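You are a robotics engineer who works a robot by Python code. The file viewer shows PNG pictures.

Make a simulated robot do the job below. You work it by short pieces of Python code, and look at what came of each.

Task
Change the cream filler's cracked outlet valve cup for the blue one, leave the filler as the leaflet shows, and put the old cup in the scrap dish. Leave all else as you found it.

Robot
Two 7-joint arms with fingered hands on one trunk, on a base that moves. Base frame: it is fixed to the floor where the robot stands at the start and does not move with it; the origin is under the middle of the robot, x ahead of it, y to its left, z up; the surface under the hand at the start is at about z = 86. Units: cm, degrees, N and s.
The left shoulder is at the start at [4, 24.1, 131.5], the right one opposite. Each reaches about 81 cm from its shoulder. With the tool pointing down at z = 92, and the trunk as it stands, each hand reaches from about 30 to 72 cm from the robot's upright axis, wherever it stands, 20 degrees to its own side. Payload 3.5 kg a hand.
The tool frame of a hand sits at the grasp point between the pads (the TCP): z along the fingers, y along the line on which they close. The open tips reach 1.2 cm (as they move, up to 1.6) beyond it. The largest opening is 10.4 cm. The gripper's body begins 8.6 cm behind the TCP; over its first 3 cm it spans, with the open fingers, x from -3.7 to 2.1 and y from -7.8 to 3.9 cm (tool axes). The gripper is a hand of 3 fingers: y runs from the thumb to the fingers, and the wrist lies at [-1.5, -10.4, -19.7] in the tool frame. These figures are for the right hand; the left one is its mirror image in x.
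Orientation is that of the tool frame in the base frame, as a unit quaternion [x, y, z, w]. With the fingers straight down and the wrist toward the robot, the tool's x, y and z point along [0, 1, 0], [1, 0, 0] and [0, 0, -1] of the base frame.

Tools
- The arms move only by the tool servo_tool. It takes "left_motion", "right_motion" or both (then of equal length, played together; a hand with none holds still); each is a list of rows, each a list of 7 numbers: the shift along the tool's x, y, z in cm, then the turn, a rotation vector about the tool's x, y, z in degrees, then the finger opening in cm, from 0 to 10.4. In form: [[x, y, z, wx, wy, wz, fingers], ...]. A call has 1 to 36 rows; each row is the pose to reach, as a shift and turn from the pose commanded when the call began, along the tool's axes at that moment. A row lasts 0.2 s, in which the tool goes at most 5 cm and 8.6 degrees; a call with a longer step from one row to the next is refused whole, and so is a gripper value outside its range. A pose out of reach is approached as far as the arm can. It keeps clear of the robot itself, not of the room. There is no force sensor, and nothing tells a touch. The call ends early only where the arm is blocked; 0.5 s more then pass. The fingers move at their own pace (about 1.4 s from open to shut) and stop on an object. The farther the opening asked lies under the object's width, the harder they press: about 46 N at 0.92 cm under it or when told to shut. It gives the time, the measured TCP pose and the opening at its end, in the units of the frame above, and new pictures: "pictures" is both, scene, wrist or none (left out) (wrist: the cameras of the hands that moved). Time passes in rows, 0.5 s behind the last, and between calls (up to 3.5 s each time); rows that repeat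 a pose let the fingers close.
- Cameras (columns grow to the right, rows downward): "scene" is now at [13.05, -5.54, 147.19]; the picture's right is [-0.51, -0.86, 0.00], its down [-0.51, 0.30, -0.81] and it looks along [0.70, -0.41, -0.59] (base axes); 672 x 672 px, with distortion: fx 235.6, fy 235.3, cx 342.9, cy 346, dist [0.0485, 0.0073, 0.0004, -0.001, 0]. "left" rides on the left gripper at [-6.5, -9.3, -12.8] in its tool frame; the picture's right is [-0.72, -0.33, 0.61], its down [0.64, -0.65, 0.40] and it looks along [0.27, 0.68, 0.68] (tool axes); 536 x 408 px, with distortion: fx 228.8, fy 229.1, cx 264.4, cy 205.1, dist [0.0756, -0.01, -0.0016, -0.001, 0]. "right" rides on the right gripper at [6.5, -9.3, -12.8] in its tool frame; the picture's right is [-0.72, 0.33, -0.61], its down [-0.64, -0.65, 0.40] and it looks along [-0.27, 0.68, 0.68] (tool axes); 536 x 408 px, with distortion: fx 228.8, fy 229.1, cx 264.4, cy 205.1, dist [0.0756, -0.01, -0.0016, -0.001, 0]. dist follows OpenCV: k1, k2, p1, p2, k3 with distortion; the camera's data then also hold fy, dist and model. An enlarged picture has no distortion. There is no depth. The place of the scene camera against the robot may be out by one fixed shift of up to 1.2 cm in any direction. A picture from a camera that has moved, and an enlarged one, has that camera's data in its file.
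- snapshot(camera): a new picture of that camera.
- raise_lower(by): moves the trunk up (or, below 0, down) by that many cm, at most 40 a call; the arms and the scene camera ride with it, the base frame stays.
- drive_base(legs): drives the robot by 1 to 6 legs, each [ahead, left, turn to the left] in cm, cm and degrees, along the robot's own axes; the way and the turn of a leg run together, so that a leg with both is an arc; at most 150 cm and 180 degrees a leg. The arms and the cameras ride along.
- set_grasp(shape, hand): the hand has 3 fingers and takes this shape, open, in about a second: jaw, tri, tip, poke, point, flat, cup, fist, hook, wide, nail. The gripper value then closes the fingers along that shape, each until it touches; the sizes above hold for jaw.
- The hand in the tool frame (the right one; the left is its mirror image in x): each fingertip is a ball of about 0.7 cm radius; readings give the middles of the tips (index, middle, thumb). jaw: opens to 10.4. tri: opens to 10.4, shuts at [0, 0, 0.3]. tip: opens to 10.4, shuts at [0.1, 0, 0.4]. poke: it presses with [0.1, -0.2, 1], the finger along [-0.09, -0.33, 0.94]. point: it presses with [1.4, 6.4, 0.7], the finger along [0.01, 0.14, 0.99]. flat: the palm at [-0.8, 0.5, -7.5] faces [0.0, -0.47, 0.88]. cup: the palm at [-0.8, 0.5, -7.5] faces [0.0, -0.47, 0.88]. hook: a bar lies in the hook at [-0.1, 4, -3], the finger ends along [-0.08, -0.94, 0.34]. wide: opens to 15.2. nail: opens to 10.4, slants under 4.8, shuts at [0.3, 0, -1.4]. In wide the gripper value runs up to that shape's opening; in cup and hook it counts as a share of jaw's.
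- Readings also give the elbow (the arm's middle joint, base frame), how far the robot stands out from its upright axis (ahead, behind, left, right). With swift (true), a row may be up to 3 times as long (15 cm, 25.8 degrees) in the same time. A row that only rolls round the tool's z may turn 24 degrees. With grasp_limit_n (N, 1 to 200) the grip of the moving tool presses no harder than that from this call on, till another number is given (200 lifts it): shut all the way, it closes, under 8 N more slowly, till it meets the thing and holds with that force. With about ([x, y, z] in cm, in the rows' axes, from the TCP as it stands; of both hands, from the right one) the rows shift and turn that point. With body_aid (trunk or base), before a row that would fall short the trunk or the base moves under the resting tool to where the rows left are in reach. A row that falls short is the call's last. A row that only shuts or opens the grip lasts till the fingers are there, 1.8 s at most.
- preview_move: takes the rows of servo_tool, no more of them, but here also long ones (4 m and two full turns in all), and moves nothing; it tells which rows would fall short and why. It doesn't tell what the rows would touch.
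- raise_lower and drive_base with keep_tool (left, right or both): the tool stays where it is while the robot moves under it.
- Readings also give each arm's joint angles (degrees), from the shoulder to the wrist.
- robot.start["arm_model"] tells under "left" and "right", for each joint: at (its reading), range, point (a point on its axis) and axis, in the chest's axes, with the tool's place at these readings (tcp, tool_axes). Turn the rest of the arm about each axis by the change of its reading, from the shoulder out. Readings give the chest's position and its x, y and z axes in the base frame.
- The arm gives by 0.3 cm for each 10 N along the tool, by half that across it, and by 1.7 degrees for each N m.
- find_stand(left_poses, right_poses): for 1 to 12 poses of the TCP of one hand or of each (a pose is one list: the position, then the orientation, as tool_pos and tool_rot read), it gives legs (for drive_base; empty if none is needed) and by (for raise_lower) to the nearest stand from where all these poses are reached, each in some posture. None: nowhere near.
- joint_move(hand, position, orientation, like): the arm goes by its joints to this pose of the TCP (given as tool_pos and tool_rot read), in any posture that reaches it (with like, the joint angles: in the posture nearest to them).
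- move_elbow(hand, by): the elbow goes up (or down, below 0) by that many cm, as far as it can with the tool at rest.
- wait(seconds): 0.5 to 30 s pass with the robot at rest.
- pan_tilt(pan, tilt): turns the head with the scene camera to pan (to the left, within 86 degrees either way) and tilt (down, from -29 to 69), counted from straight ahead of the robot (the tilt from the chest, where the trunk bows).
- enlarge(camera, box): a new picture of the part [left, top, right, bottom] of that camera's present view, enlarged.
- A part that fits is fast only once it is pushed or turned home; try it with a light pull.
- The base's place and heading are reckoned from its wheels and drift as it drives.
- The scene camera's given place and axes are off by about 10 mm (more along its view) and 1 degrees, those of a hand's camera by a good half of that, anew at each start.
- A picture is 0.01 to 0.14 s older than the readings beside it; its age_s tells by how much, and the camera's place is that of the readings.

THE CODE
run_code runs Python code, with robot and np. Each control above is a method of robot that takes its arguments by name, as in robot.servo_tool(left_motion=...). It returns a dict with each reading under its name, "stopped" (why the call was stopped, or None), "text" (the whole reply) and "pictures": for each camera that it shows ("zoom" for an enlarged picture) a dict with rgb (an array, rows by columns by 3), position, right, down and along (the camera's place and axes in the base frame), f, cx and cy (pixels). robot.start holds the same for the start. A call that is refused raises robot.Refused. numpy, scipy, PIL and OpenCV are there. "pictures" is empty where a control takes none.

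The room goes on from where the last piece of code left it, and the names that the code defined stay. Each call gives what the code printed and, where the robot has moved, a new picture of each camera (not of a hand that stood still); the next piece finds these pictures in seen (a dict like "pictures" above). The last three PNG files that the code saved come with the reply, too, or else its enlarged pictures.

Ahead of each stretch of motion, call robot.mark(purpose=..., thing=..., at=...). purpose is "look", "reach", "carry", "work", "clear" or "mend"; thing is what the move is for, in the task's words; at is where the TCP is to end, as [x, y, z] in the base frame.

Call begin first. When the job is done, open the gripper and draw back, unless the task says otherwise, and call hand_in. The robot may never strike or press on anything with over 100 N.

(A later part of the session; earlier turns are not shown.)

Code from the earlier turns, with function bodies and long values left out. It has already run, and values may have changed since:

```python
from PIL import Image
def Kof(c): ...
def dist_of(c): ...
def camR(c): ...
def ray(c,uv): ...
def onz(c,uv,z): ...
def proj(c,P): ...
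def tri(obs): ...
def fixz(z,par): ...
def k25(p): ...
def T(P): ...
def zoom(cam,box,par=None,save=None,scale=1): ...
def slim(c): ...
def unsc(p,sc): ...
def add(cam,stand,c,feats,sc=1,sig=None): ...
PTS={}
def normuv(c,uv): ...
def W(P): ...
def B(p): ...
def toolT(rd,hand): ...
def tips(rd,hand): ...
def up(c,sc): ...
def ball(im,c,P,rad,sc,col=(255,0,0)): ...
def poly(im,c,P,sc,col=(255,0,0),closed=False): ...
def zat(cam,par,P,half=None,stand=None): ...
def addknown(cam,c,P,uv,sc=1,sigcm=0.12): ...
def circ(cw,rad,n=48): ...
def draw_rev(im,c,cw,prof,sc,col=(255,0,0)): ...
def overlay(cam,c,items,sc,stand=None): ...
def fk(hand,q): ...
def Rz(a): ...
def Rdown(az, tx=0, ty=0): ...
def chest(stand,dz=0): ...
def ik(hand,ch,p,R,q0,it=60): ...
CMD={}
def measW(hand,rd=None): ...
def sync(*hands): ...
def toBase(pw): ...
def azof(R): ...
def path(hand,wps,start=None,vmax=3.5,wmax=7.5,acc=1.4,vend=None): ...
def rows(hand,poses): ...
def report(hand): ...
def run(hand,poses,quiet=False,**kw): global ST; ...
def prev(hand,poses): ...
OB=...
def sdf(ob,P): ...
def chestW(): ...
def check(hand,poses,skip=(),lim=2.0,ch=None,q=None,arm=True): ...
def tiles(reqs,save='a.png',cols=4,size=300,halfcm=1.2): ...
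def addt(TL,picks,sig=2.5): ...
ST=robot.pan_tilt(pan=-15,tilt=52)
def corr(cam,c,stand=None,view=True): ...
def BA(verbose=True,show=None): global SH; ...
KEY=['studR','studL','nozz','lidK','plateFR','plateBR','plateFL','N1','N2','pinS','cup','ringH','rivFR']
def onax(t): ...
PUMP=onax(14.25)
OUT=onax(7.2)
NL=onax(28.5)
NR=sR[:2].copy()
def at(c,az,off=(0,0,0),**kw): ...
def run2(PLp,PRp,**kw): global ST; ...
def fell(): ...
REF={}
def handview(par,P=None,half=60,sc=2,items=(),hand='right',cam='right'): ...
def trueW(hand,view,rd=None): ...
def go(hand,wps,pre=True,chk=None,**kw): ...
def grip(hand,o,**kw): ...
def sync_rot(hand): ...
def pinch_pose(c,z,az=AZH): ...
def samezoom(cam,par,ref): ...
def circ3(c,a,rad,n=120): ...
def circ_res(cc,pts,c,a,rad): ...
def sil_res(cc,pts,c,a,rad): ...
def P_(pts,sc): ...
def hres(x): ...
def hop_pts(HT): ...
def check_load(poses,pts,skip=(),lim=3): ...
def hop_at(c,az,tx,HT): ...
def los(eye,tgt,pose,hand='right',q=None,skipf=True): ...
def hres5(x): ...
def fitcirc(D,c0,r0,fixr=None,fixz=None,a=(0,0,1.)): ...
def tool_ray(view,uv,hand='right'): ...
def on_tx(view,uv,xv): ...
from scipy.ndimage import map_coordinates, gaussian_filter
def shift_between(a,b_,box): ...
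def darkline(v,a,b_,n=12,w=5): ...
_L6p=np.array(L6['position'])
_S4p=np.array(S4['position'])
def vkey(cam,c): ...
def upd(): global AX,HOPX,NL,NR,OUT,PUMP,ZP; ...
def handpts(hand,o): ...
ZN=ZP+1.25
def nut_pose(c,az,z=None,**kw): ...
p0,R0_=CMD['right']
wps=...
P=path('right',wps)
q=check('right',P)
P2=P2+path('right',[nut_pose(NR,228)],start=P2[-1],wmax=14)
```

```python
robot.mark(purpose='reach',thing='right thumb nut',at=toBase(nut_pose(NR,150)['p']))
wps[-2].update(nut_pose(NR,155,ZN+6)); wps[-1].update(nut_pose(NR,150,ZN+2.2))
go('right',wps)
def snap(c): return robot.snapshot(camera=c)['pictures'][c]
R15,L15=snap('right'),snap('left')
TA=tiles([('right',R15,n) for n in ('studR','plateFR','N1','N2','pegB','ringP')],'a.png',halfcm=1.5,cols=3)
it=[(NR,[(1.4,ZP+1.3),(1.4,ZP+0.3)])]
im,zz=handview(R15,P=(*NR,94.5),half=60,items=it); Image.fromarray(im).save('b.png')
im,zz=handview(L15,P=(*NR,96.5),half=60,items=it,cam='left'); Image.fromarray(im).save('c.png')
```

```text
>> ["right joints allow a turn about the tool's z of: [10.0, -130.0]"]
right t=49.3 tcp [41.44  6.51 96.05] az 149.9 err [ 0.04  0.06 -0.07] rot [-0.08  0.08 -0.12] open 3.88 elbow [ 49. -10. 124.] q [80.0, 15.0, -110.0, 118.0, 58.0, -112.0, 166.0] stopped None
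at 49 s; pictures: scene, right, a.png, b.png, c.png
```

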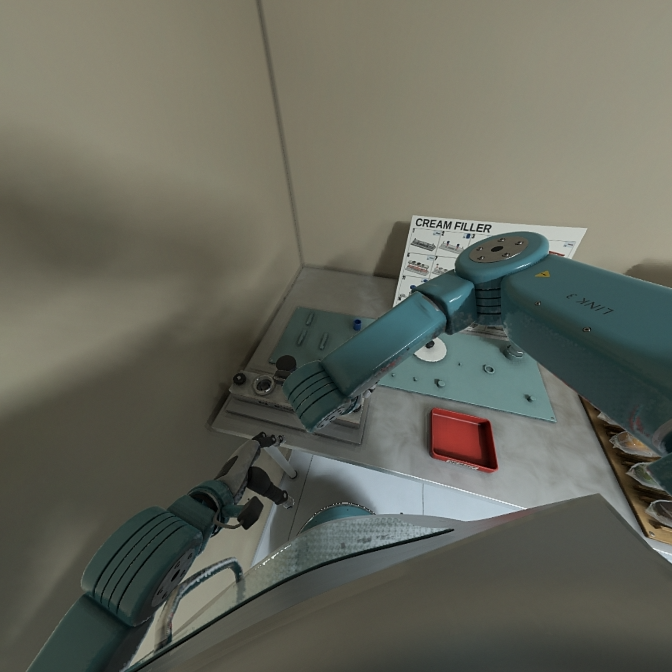

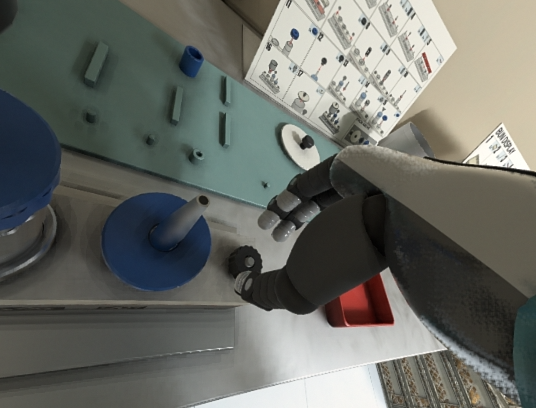

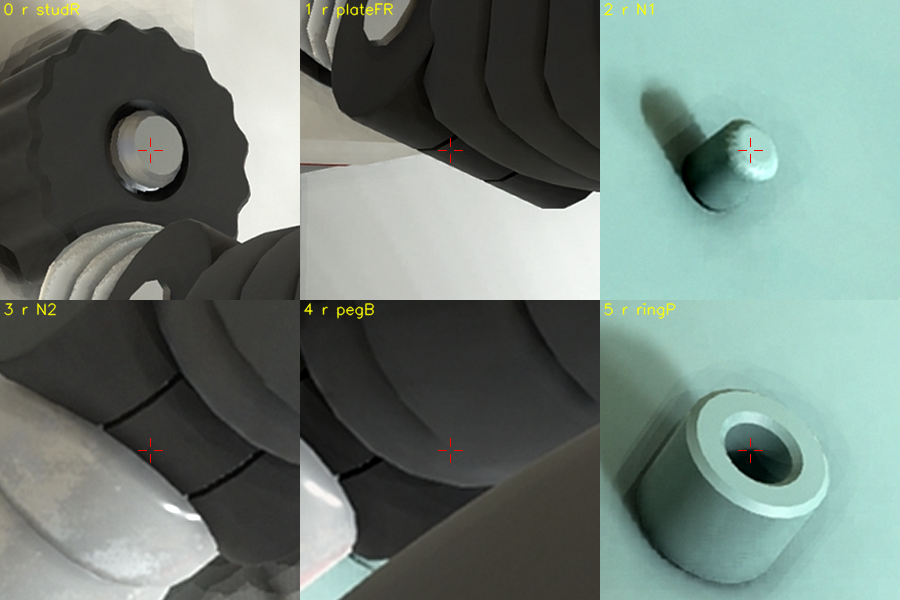

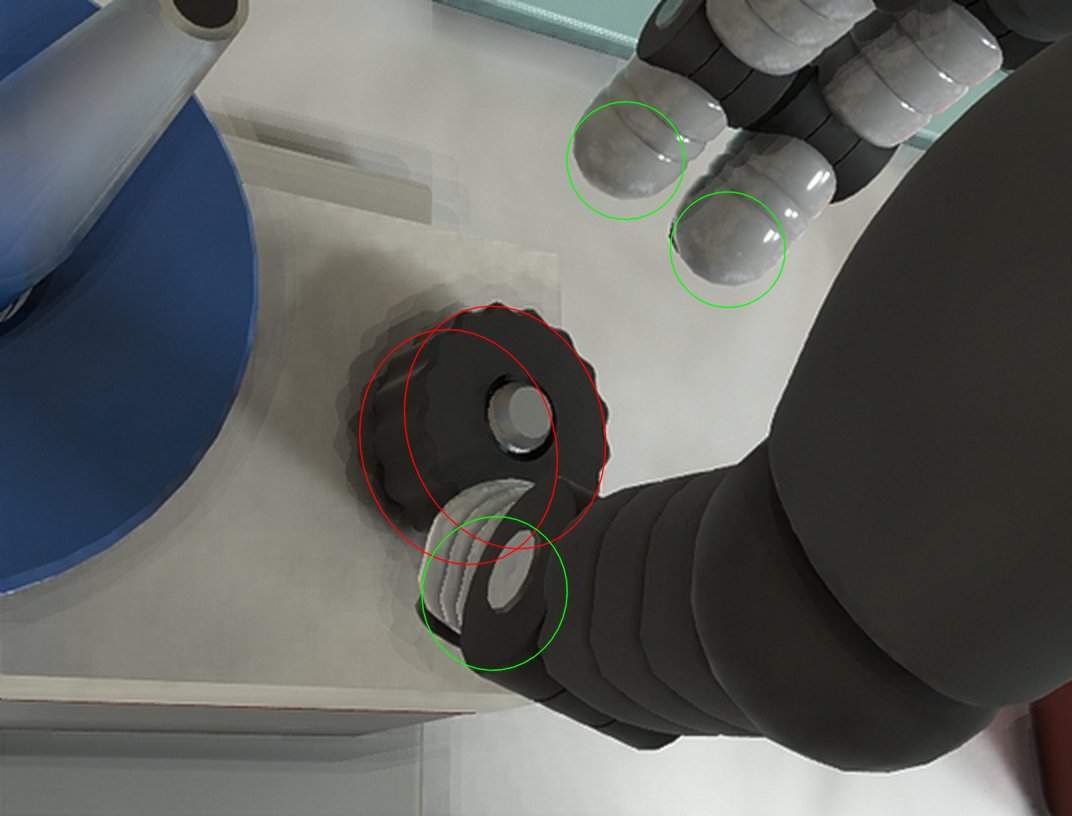

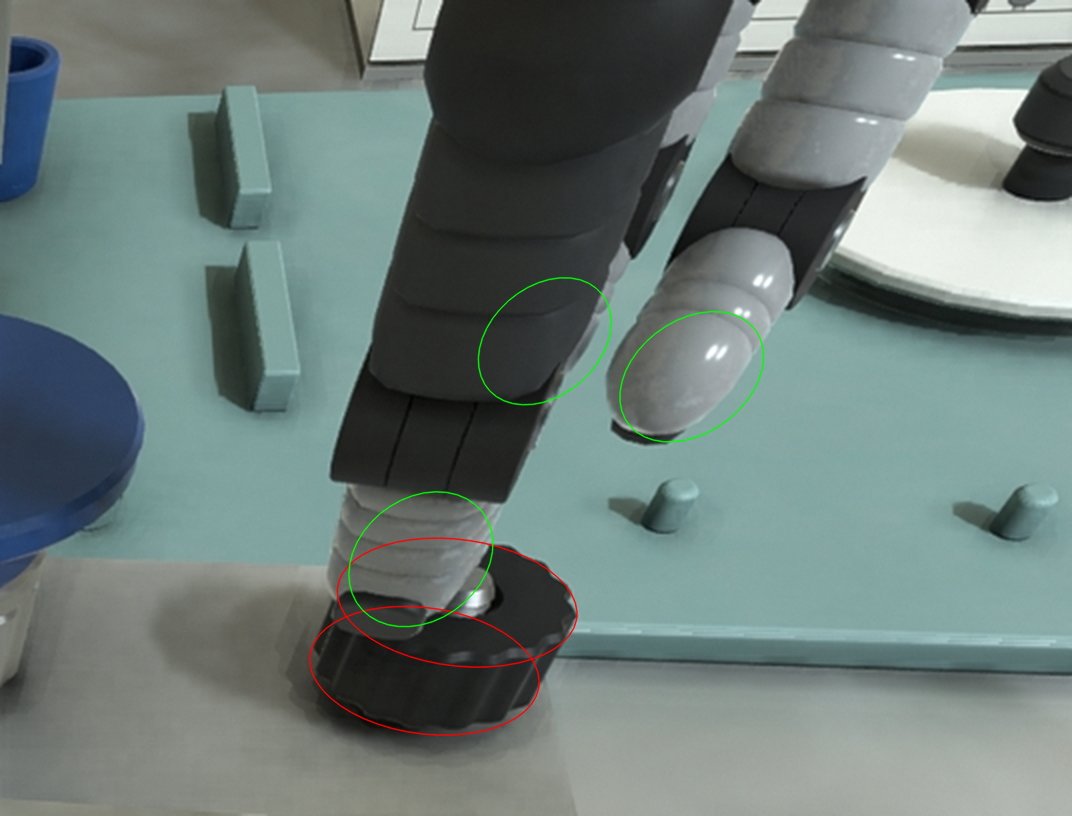

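```python
addt(TA,{0:(159,146),2:(757,151),5:(763,451)})
BA(verbose=False); upd(); ZN=ZP+1.25
def turn(c,a0,a1,z0,z1,o,step=14,**kw):
    n=int(np.ceil(abs(a1-a0)/step)); t=np.arange(1,n+1)/n; t=0.65*t+0.35*(1-np.cos(np.pi*t))/2
    out=[]
    for s_ in t:
        w=nut_pose(c,a0+(a1-a0)*s_,z0+(z1-z0)*s_,**kw); out.append((w['p'],w['R'],o))
    return out
go('right',[dict(**nut_pose(NR,148),o=3.8)],vmax=1.0)
robot.mark(purpose='work',thing='right thumb nut',at=toBase(nut_pose(NR,228)['p']))
grip('right',0,grasp_limit_n=46)
Ra=snap('right'); za=zat('right',Ra,B((*NR,ZP+1)),half=40); La=snap('left'); zla=zat('left',La,B((*NR,ZP+1)),half=34)
P=turn(NR,148,226,ZN,ZN+0.05,0,step=8)
run('right',P)
Rb=snap('right'); zb=zat('right',Rb,B((*NR,ZP+1)),half=40); Lb=snap('left'); zlb=zat('left',Lb,B((*NR,ZP+1)),half=34)
Image.fromarray(np.vstack([np.hstack([up(za,1.3),up(zb,1.3)]),np.hstack([up(zla,1.3),up(zlb,1.3)])])).save('a.png')
print(ST['right_fingertips'])
```

```text
>> ["right joints allow a turn about the tool's z of: [10.0, -130.0]"]
right t=50.2 tcp [41.35  6.36 93.93] az 148.0 err [-0.04 -0.06 -0.03] rot [-0.16  0.01 -0.04] open 3.82 elbow [ 49. -10. 123.] q [78.0, 15.0, -112.0, 115.0, 56.0, -110.0, 166.0] stopped None
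>> ["right joints allow a turn about the tool's z of: [10.0, -130.0]"]
right t=51.7 tcp [41.45  6.63 94.03] az 148.2 err [0.07 0.2  0.07] rot [ 0.08 -0.09  0.22] open 1.39 elbow [ 49. -10. 122.] q [78.0, 14.0, -112.0, 115.0, 56.0, -110.0, 166.0] stopped None
tips [[0.72, 1.08, 0.32], [-1.24, 1.59, 0.37], [-0.11, -1.74, 0.18]]
>> ["right joints allow a turn about the tool's z of: [90.0, -60.0]"]
right t=54.1 tcp [42.22  6.82 94.23] az 225.2 err [0.99 0.42 0.22] rot [ 0.58 -0.68 -0.82] open 0.02 elbow [ 51. -22. 126.] q [85.0, 38.0, -125.0, 133.0, 15.0, -70.0, 103.0] stopped None
[[0.7, 0.63, 0.4], [-1.01, 0.02, 0.17], [0.96, 0.49, -0.27]]
at 54 s; pictures: scene, right, a.png
```

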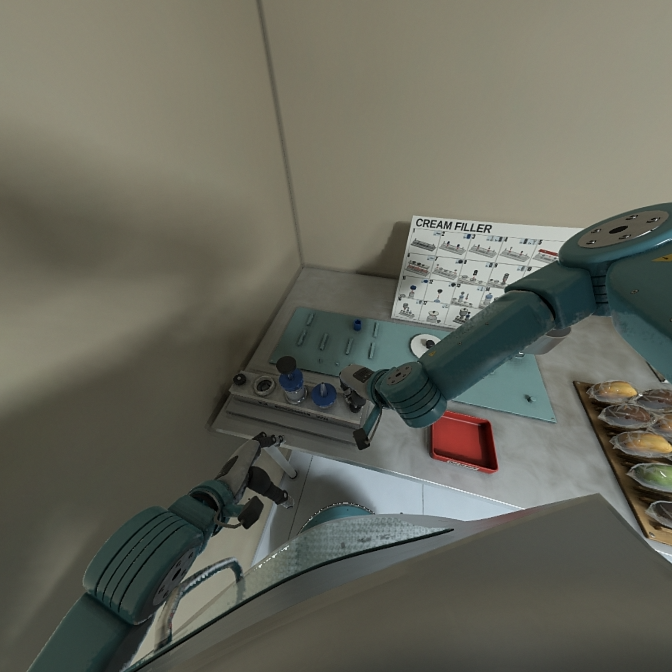

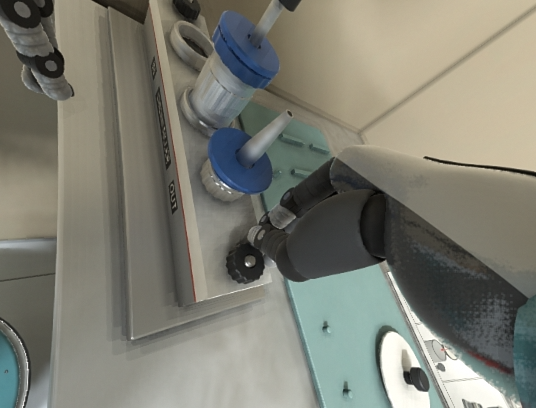

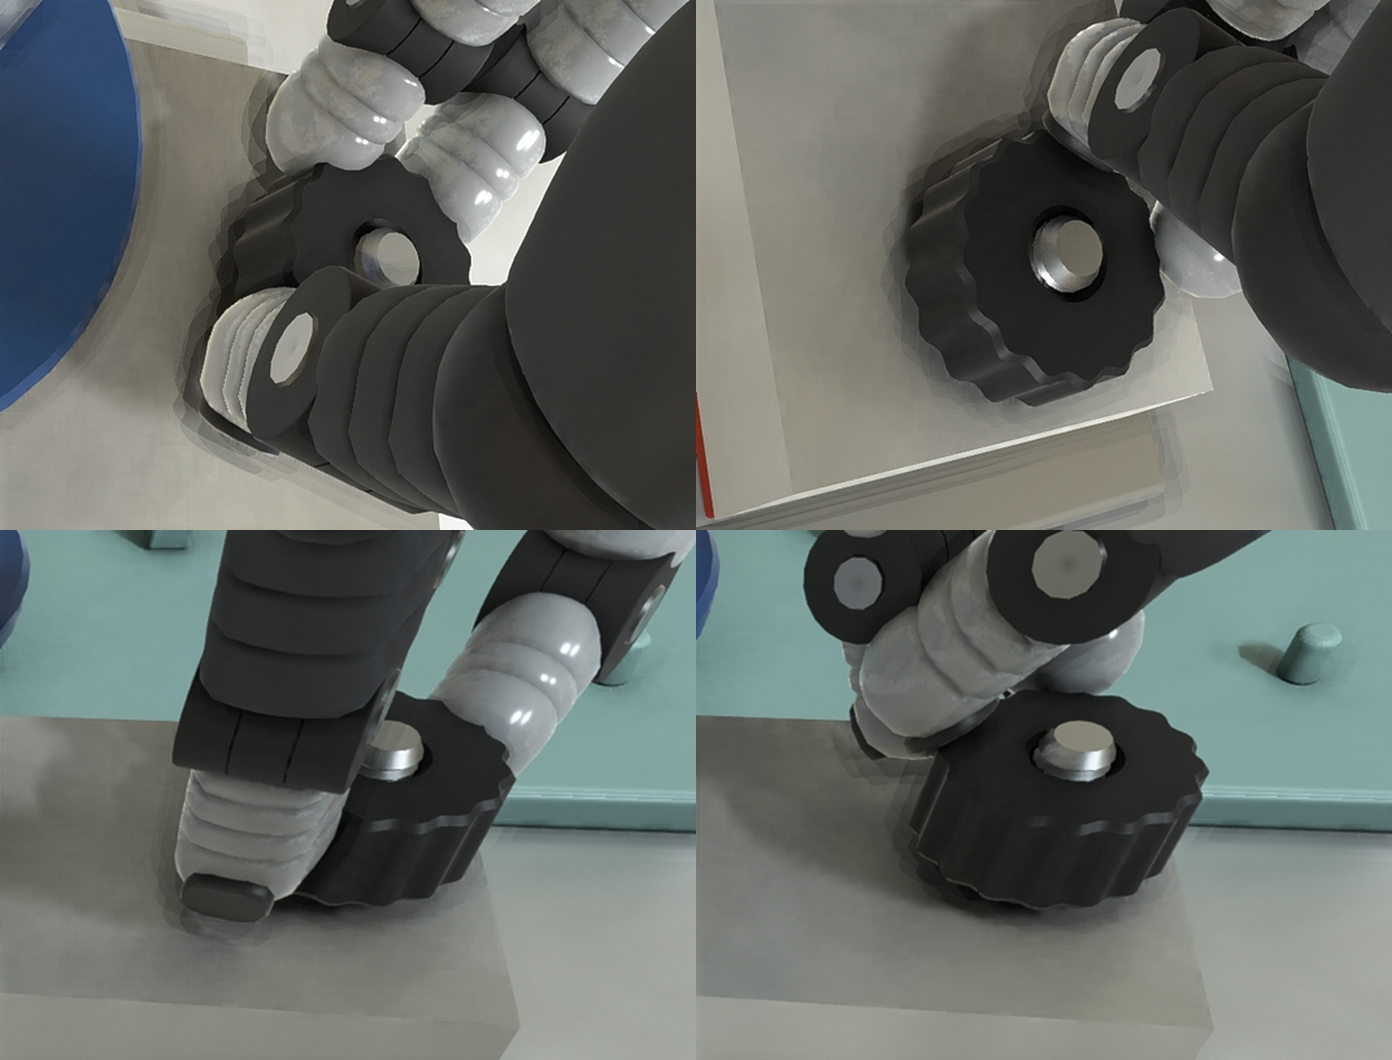

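```python
robot.mark(purpose='mend',thing='right thumb nut',at=toBase((*NR,ZN+2.2)))
pm,Rm=measW('right'); print('nut in tool',(np.r_[NR,ZP+0.8]-pm)@Rm)
go('right',[dict(p=pm+[0.25,0.25,0],b=0.3),dict(p=pm+[0.25,0.25,2.0])],vmax=0.7)
grip('right',4.0)
Lb=snap('left'); zlb=zat('left',Lb,B((*NR,93.3)),half=30)
Rb=snap('right'); zb=zat('right',Rb,B((*NR,ZP+1)),half=40)
Image.fromarray(np.vstack([np.hstack([up(REF['nutR'],1.3),up(zlb,1.3)]),np.hstack([up(zb,1.3),up(zb,1.3)*0])])).save('a.png')
```

```text
nut in tool [ 0.29 -1.    0.7 ]
>> ["right joints allow a turn about the tool's z of: [90.0, -50.0]"]
right t=55.8 tcp [42.46  7.11 96.22] az 226.1 err [-0.01  0.04 -0.01] rot [-0.09  0.13  0.1 ] open 0.02 elbow [ 51. -22. 128.] q [88.0, 39.0, -123.0, 134.0, 20.0, -69.0, 100.0] stopped None
>> ["right joints allow a turn about the tool's z of: [90.0, -50.0]"]
right t=57.0 tcp [42.46  7.12 96.22] az 226.1 err [-0.01  0.05 -0.01] rot [-0.09  0.13  0.1 ] open 4.01 elbow [ 51. -22. 128.] q [88.0, 39.0, -123.0, 134.0, 20.0, -69.0, 100.0] stopped None
tips [[0.64, 2.72, 0.43], [-1.13, 2.73, 0.38], [0.04, -2.74, 0.36]]
at 57 s; pictures: scene, right, a.png
```

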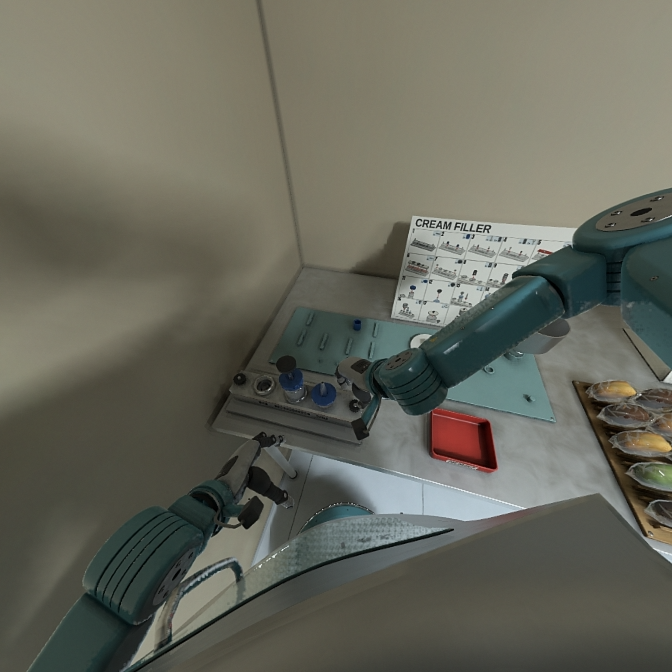

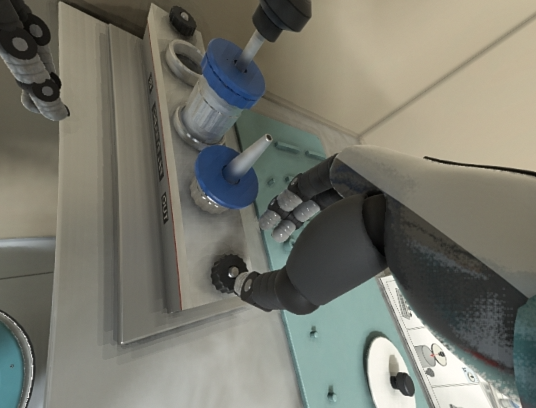

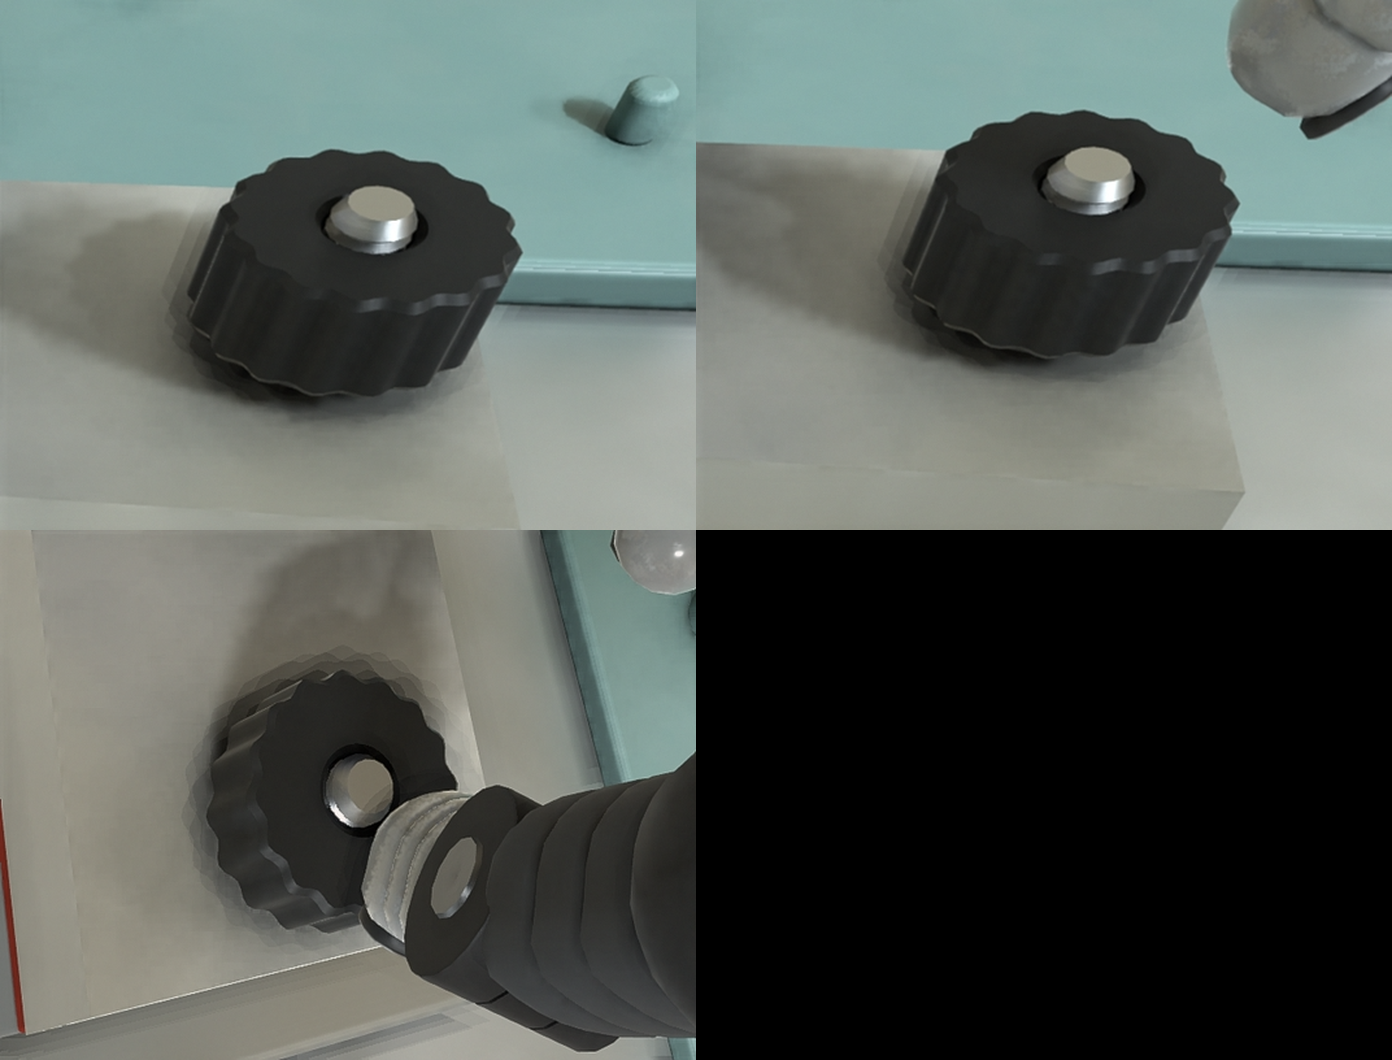

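```python
def on_tz(view,uv,zv):
    o,d=tool_ray(view,uv); return o+d*(zv-o[2])/d[2]
print('stud in tool at closure',on_tz(za,P_((399,257),1.3),94.03-W(PTS['studR'])[2]))
def nutfit(zv,cam,c,ztop,plot=None):
    """far-side outline of the nut's top: phase of the lobes and radial offsets"""
    cc=corr(cam,zv); g=gaussian_filter(zv['rgb'].astype(float).mean(2),0.8)
    eye=W(cc['position']); a0=np.arctan2(c[1]-eye[1],c[0]-eye[0]); th=a0+np.radians(np.linspace(-70,70,281)); rr=np.linspace(1.1,1.9,161); out=[]
    for t in th:
        pr=map_coordinates(g,proj(cc,B(np.c_[c[0]+rr*np.cos(t),c[1]+rr*np.sin(t),0*rr+ztop]))[:,::-1].T,order=1); d=np.gradient(gaussian_filter(pr,2)); out.append(rr[d.argmax()])
    out=np.array(out); best=None
    for n in (16,18,20):
        A=np.c_[np.ones_like(th),np.cos(th-a0),np.sin(th-a0),np.cos(n*th),np.sin(n*th)]; x,rs=np.linalg.lstsq(A,out,rcond=None)[:2]
        if best is None or rs[0]<best[0]: best=(rs[0],n,x)
    rs,n,x=best; el=np.arctan2(eye[2]-ztop,np.hypot(*(eye[:2]-c)))
    return dict(n=n,phase=round(np.degrees(np.arctan2(x[4],x[3]))/n%(360/n),1),r=round(x[0],3),far=round(x[0]+x[1],3),dz=round((x[0]+x[1]-1.38)*np.tan(el),3),rms=round((rs/len(th))**.5,3))
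def studtop(zv,cam,P):
    cc=corr(cam,zv); uv=proj(cc,P); g=zv['rgb'].astype(float).mean(2); s=zv['f']/((P-cc['position'])@cc['along'])
    y,x=np.mgrid[:g.shape[0],:g.shape[1]]; m=(np.hypot(x-uv[0],y-uv[1])<0.6*s)&(g>1.8*np.percentile(g[np.hypot(x-uv[0],y-uv[1])<0.6*s],15))
    col=m[:,int(round(uv[0]))-3:int(round(uv[0]))+4]; return np.mean([np.argmax(c_) for c_ in col.T])-uv[1],s
for v in (REF['nutR'],zlb): print(nutfit(v,'left',NR,ZP+1.3),studtop(v,'left',PTS['studR']))
TA=tiles([('right',Rb,n) for n in ('studR','studL','nozz','plateFR','plateBR','N1','N2')]+[('left',Lb,'studR')],'a.png',halfcm=1.5)
```

```text
stud in tool at closure [-0.54  0.04 -0.28]
{'n': 16, 'phase': np.float64(8.9), 'r': np.float64(1.312), 'far': np.float64(1.403), 'dz': np.float64(0.014), 'rms': np.float64(0.018)} (np.float64(-45.44876027292082), np.float64(76.62974000800415))
{'n': 20, 'phase': np.float64(8.9), 'r': np.float64(1.28), 'far': np.float64(1.671), 'dz': np.float64(0.173), 'rms': np.float64(0.02)} (np.float64(-23.139780203428472), np.float64(76.56843052127913))
at 57 s; pictures: a.png
```

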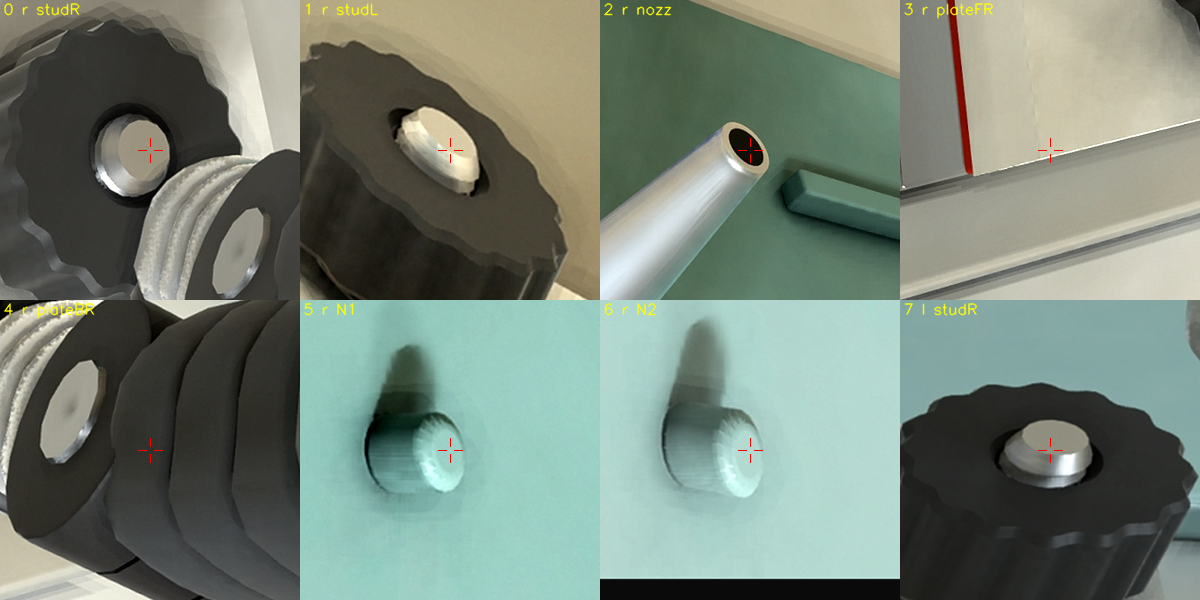

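```python
addt(TA,{0:(144,150),1:(446,138),2:(746,146),5:(444,453),6:(742,452)})
BA(verbose=False); upd(); ZN=ZP+1.25
CX=0.22
def nut_pose(c,az,z=None,cx=None,**kw): return at((c[0],c[1],ZN if z is None else z),az,(CX if cx is None else cx,0,0),**kw)
sync('right')
robot.mark(purpose='reach',thing='right thumb nut',at=toBase(nut_pose(NR,150)['p']))
go('right',[dict(**nut_pose(NR,152,ZN+1.6),b=1),dict(**nut_pose(NR,150),o=3.7,v=1.0)],wmax=8.4)
Ra=snap('right'); za=zat('right',Ra,B((*NR,ZP+1)),half=40)
Image.fromarray(up(za,2)).save('a.png')
pm,Rm=measW('right'); print('stud in tool by reading',(W(PTS['studR'])-pm)@Rm)
```

```text
>> ["right joints allow a turn about the tool's z of: [10.0, -130.0]"]
right t=59.8 tcp [41.2   6.06 94.17] az 149.8 err [-0.   -0.06  0.21] rot [ 0.08 -0.08 -0.22] open 3.65 elbow [ 49. -11. 121.] q [75.0, 16.0, -110.0, 116.0, 53.0, -112.0, 164.0] stopped None
stud in tool by reading [ 0.28 -0.03 -0.14]
at 60 s; pictures: scene, right, a.png
```

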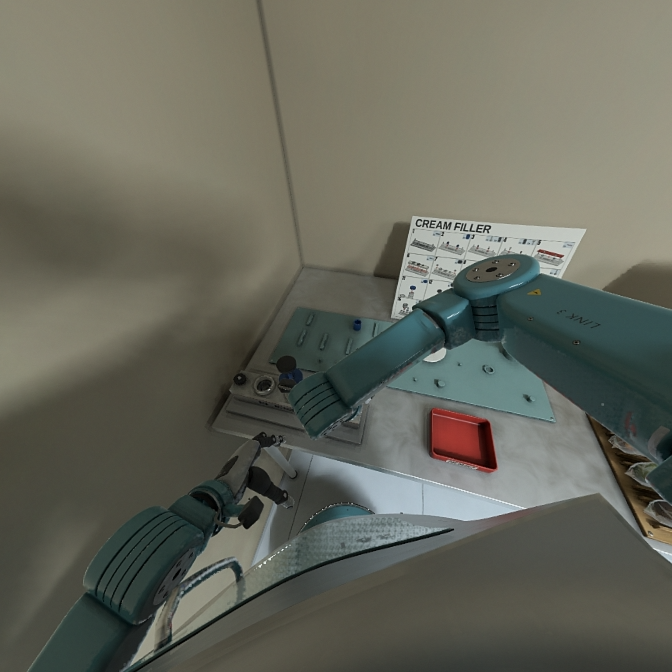

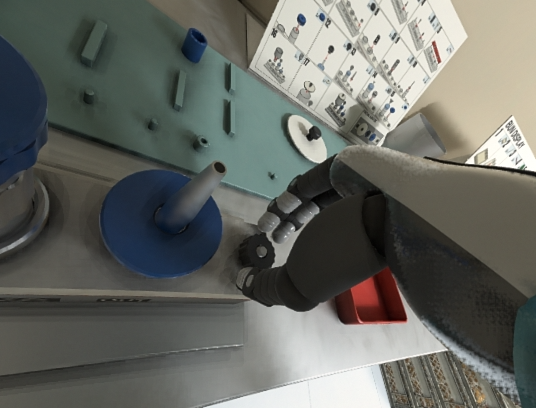

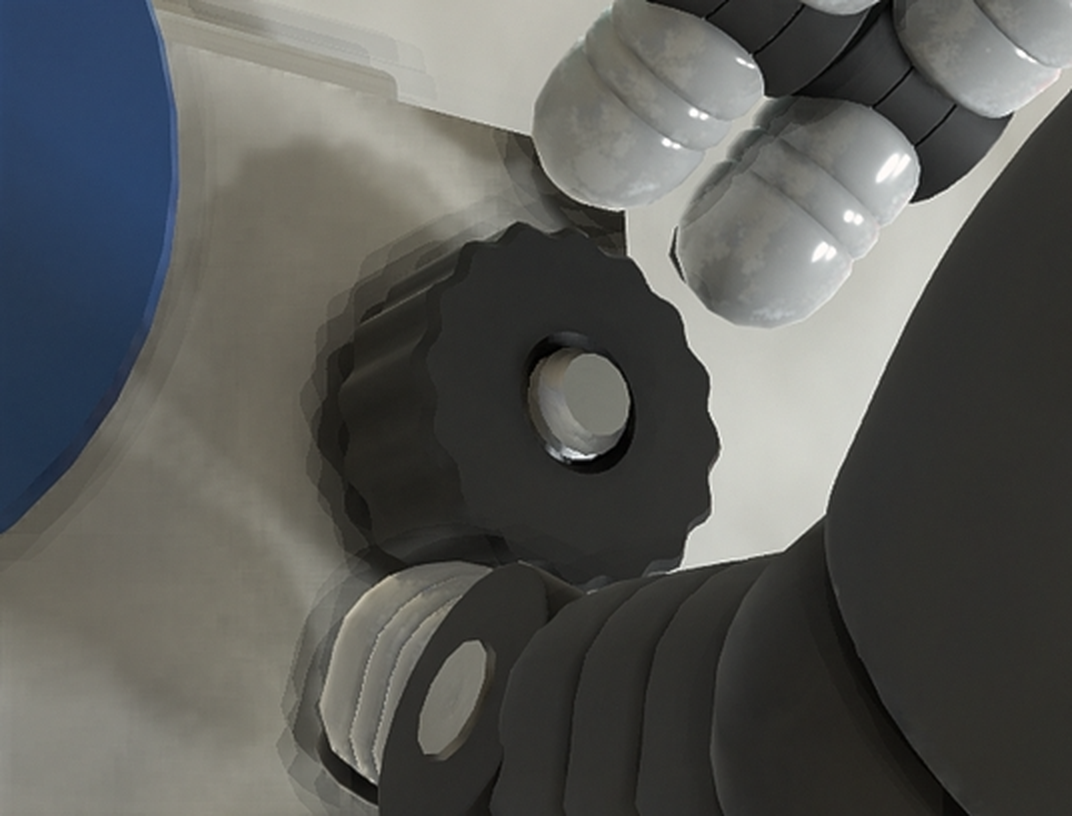

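```python
for zv in (-0.14,-0.35): print(on_tz(za,P_((596,394),2),zv))
robot.mark(purpose='work',thing='right thumb nut',at=toBase(nut_pose(NR,228)['p']))
grip('right',1.8,grasp_limit_n=200)
BOXN=[222,208,310,300]
def views():
    Ra=snap('right'); La=snap('left'); return zoom('right',BOXN,Ra),zat('left',La,B((*NR,ZP+1)),half=34)
v1=views()
run('right',turn(NR,150,166,ZN,ZN,1.8,step=4)); print(ST['right_fingertips'])
v2=views()
Image.fromarray(np.vstack([np.hstack([up(v1[0],1.3),up(v2[0],1.3)]),np.hstack([up(v1[1],1.3),up(v2[1],1.3)])])).save('a.png')
```

```text
[-0.   -0.02 -0.14]
[ 0.1  -0.18 -0.35]
>> ["right joints allow a turn about the tool's z of: [10.0, -130.0]"]
right t=61.1 tcp [41.14  6.24 93.98] az 149.8 err [-0.06  0.12  0.02] rot [ 0.16 -0.01 -0.22] open 2.16 elbow [ 49. -11. 121.] q [75.0, 16.0, -110.0, 116.0, 53.0, -112.0, 164.0] stopped None
tips [[0.58, 1.66, 0.36], [-1.11, 1.53, 0.19], [0.01, -1.86, 0.16]]
>> ["right joints allow a turn about the tool's z of: [30.0, -110.0]"]
right t=62.4 tcp [41.16  6.17 94.14] az 165.7 err [-0.1   0.07  0.18] rot [ 0.35 -0.29 -0.32] open 2.08 elbow [ 49. -11. 123.] q [80.0, 18.0, -116.0, 123.0, 46.0, -107.0, 155.0] stopped None
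[[0.63, 1.66, 0.38], [-1.06, 1.52, 0.32], [-0.05, -2.03, 0.37]]
at 62 s; pictures: scene, right, a.png
```

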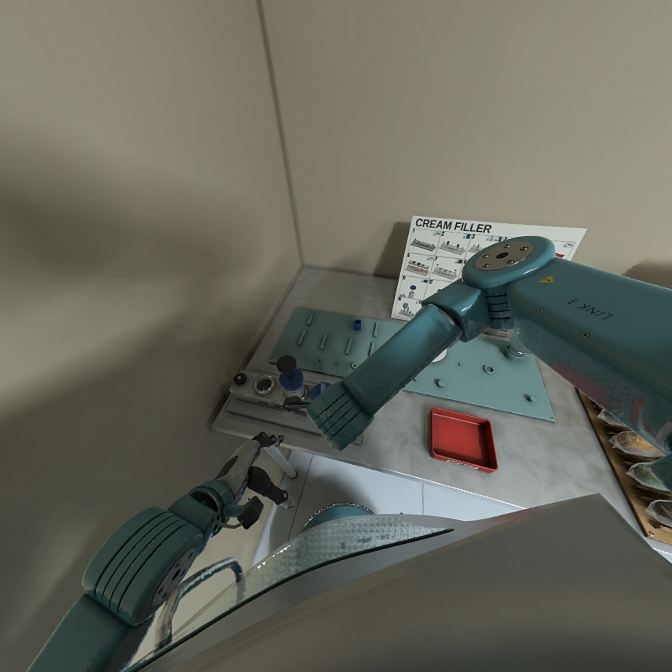

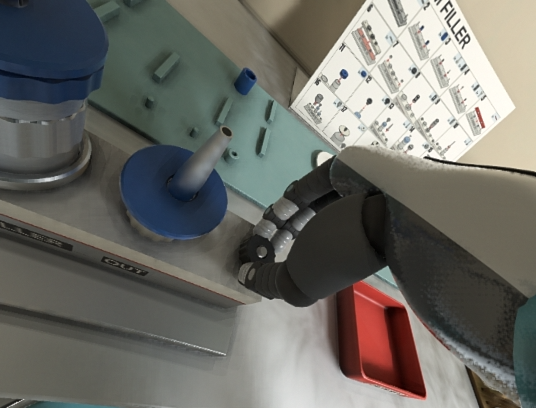

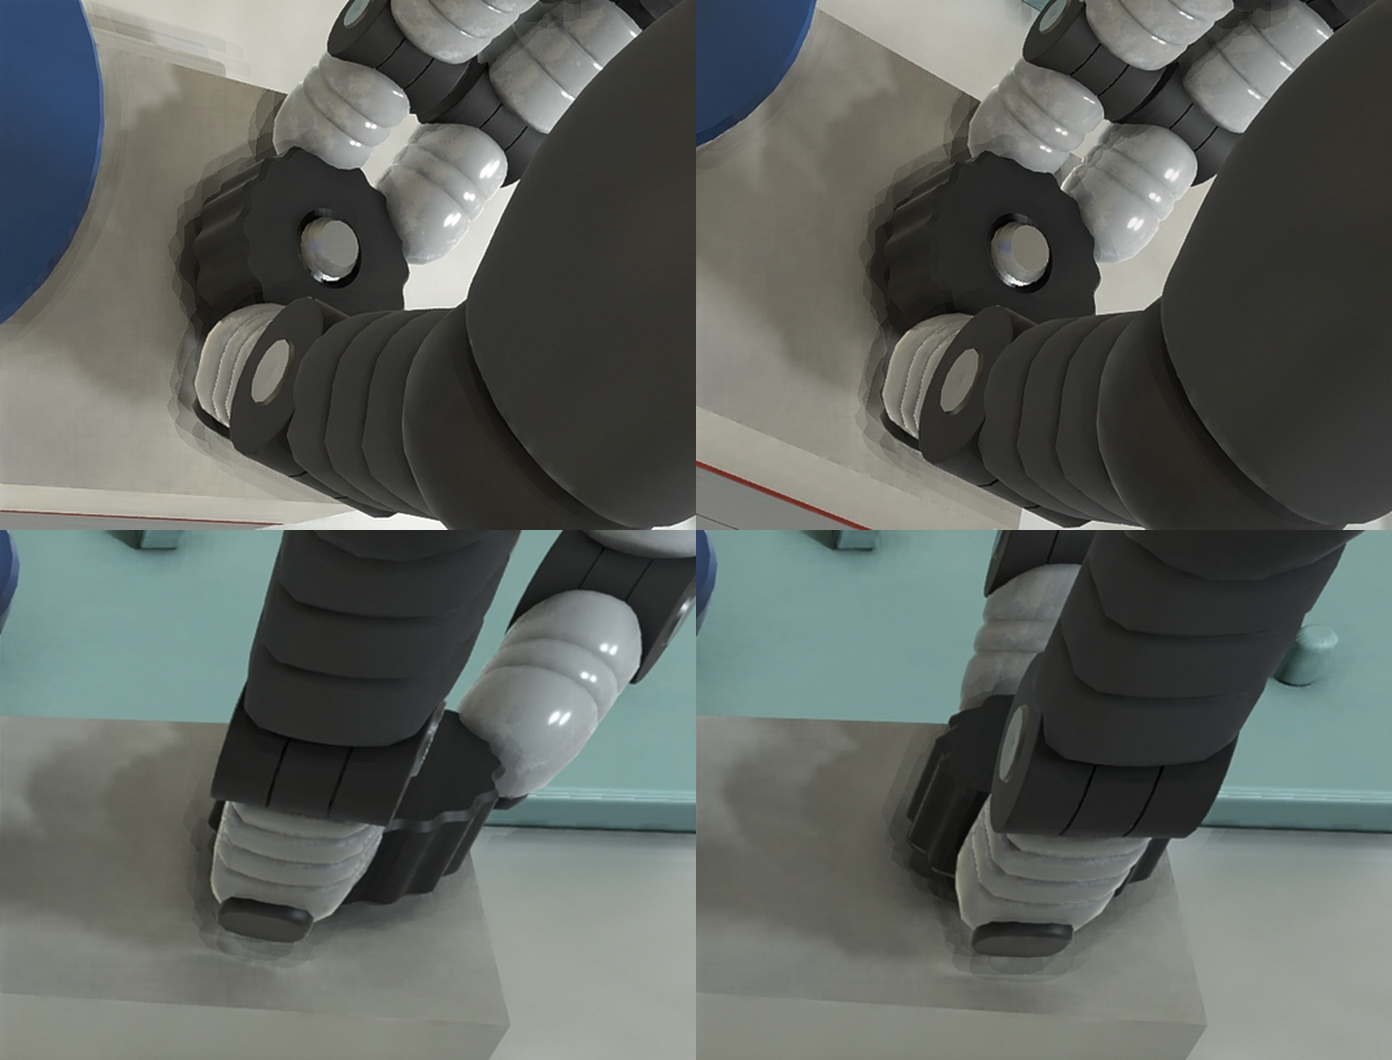

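```python
run('right',turn(NR,166,226,ZN,ZN+0.03,1.8,step=10)); print(ST['right_fingertips'])
v2=views()
Image.fromarray(np.vstack([np.hstack([up(v1[0],1.3),up(v2[0],1.3)]),np.hstack([up(v1[1],1.3),up(v2[1],1.3)])])).save('a.png')
zlc=zat('left',snap('left'),B((*NR,93.3)),half=30)
Image.fromarray(np.vstack([up(zlb,2),up(zlc,2)])).save('b.png')
```

```text
>> ["right joints allow a turn about the tool's z of: [90.0, -60.0]"]
right t=64.1 tcp [41.32  6.25 94.1 ] az 225.9 err [-0.15  0.09  0.11] rot [ 0.13  0.09 -0.06] open 2.08 elbow [ 51. -22. 127.] q [86.0, 38.0, -127.0, 134.0, 15.0, -70.0, 104.0] stopped None
[[0.73, 1.58, 0.44], [-1.16, 1.35, 0.2], [-0.05, -2.03, 0.37]]
at 64 s; pictures: scene, right, a.png, b.png
```

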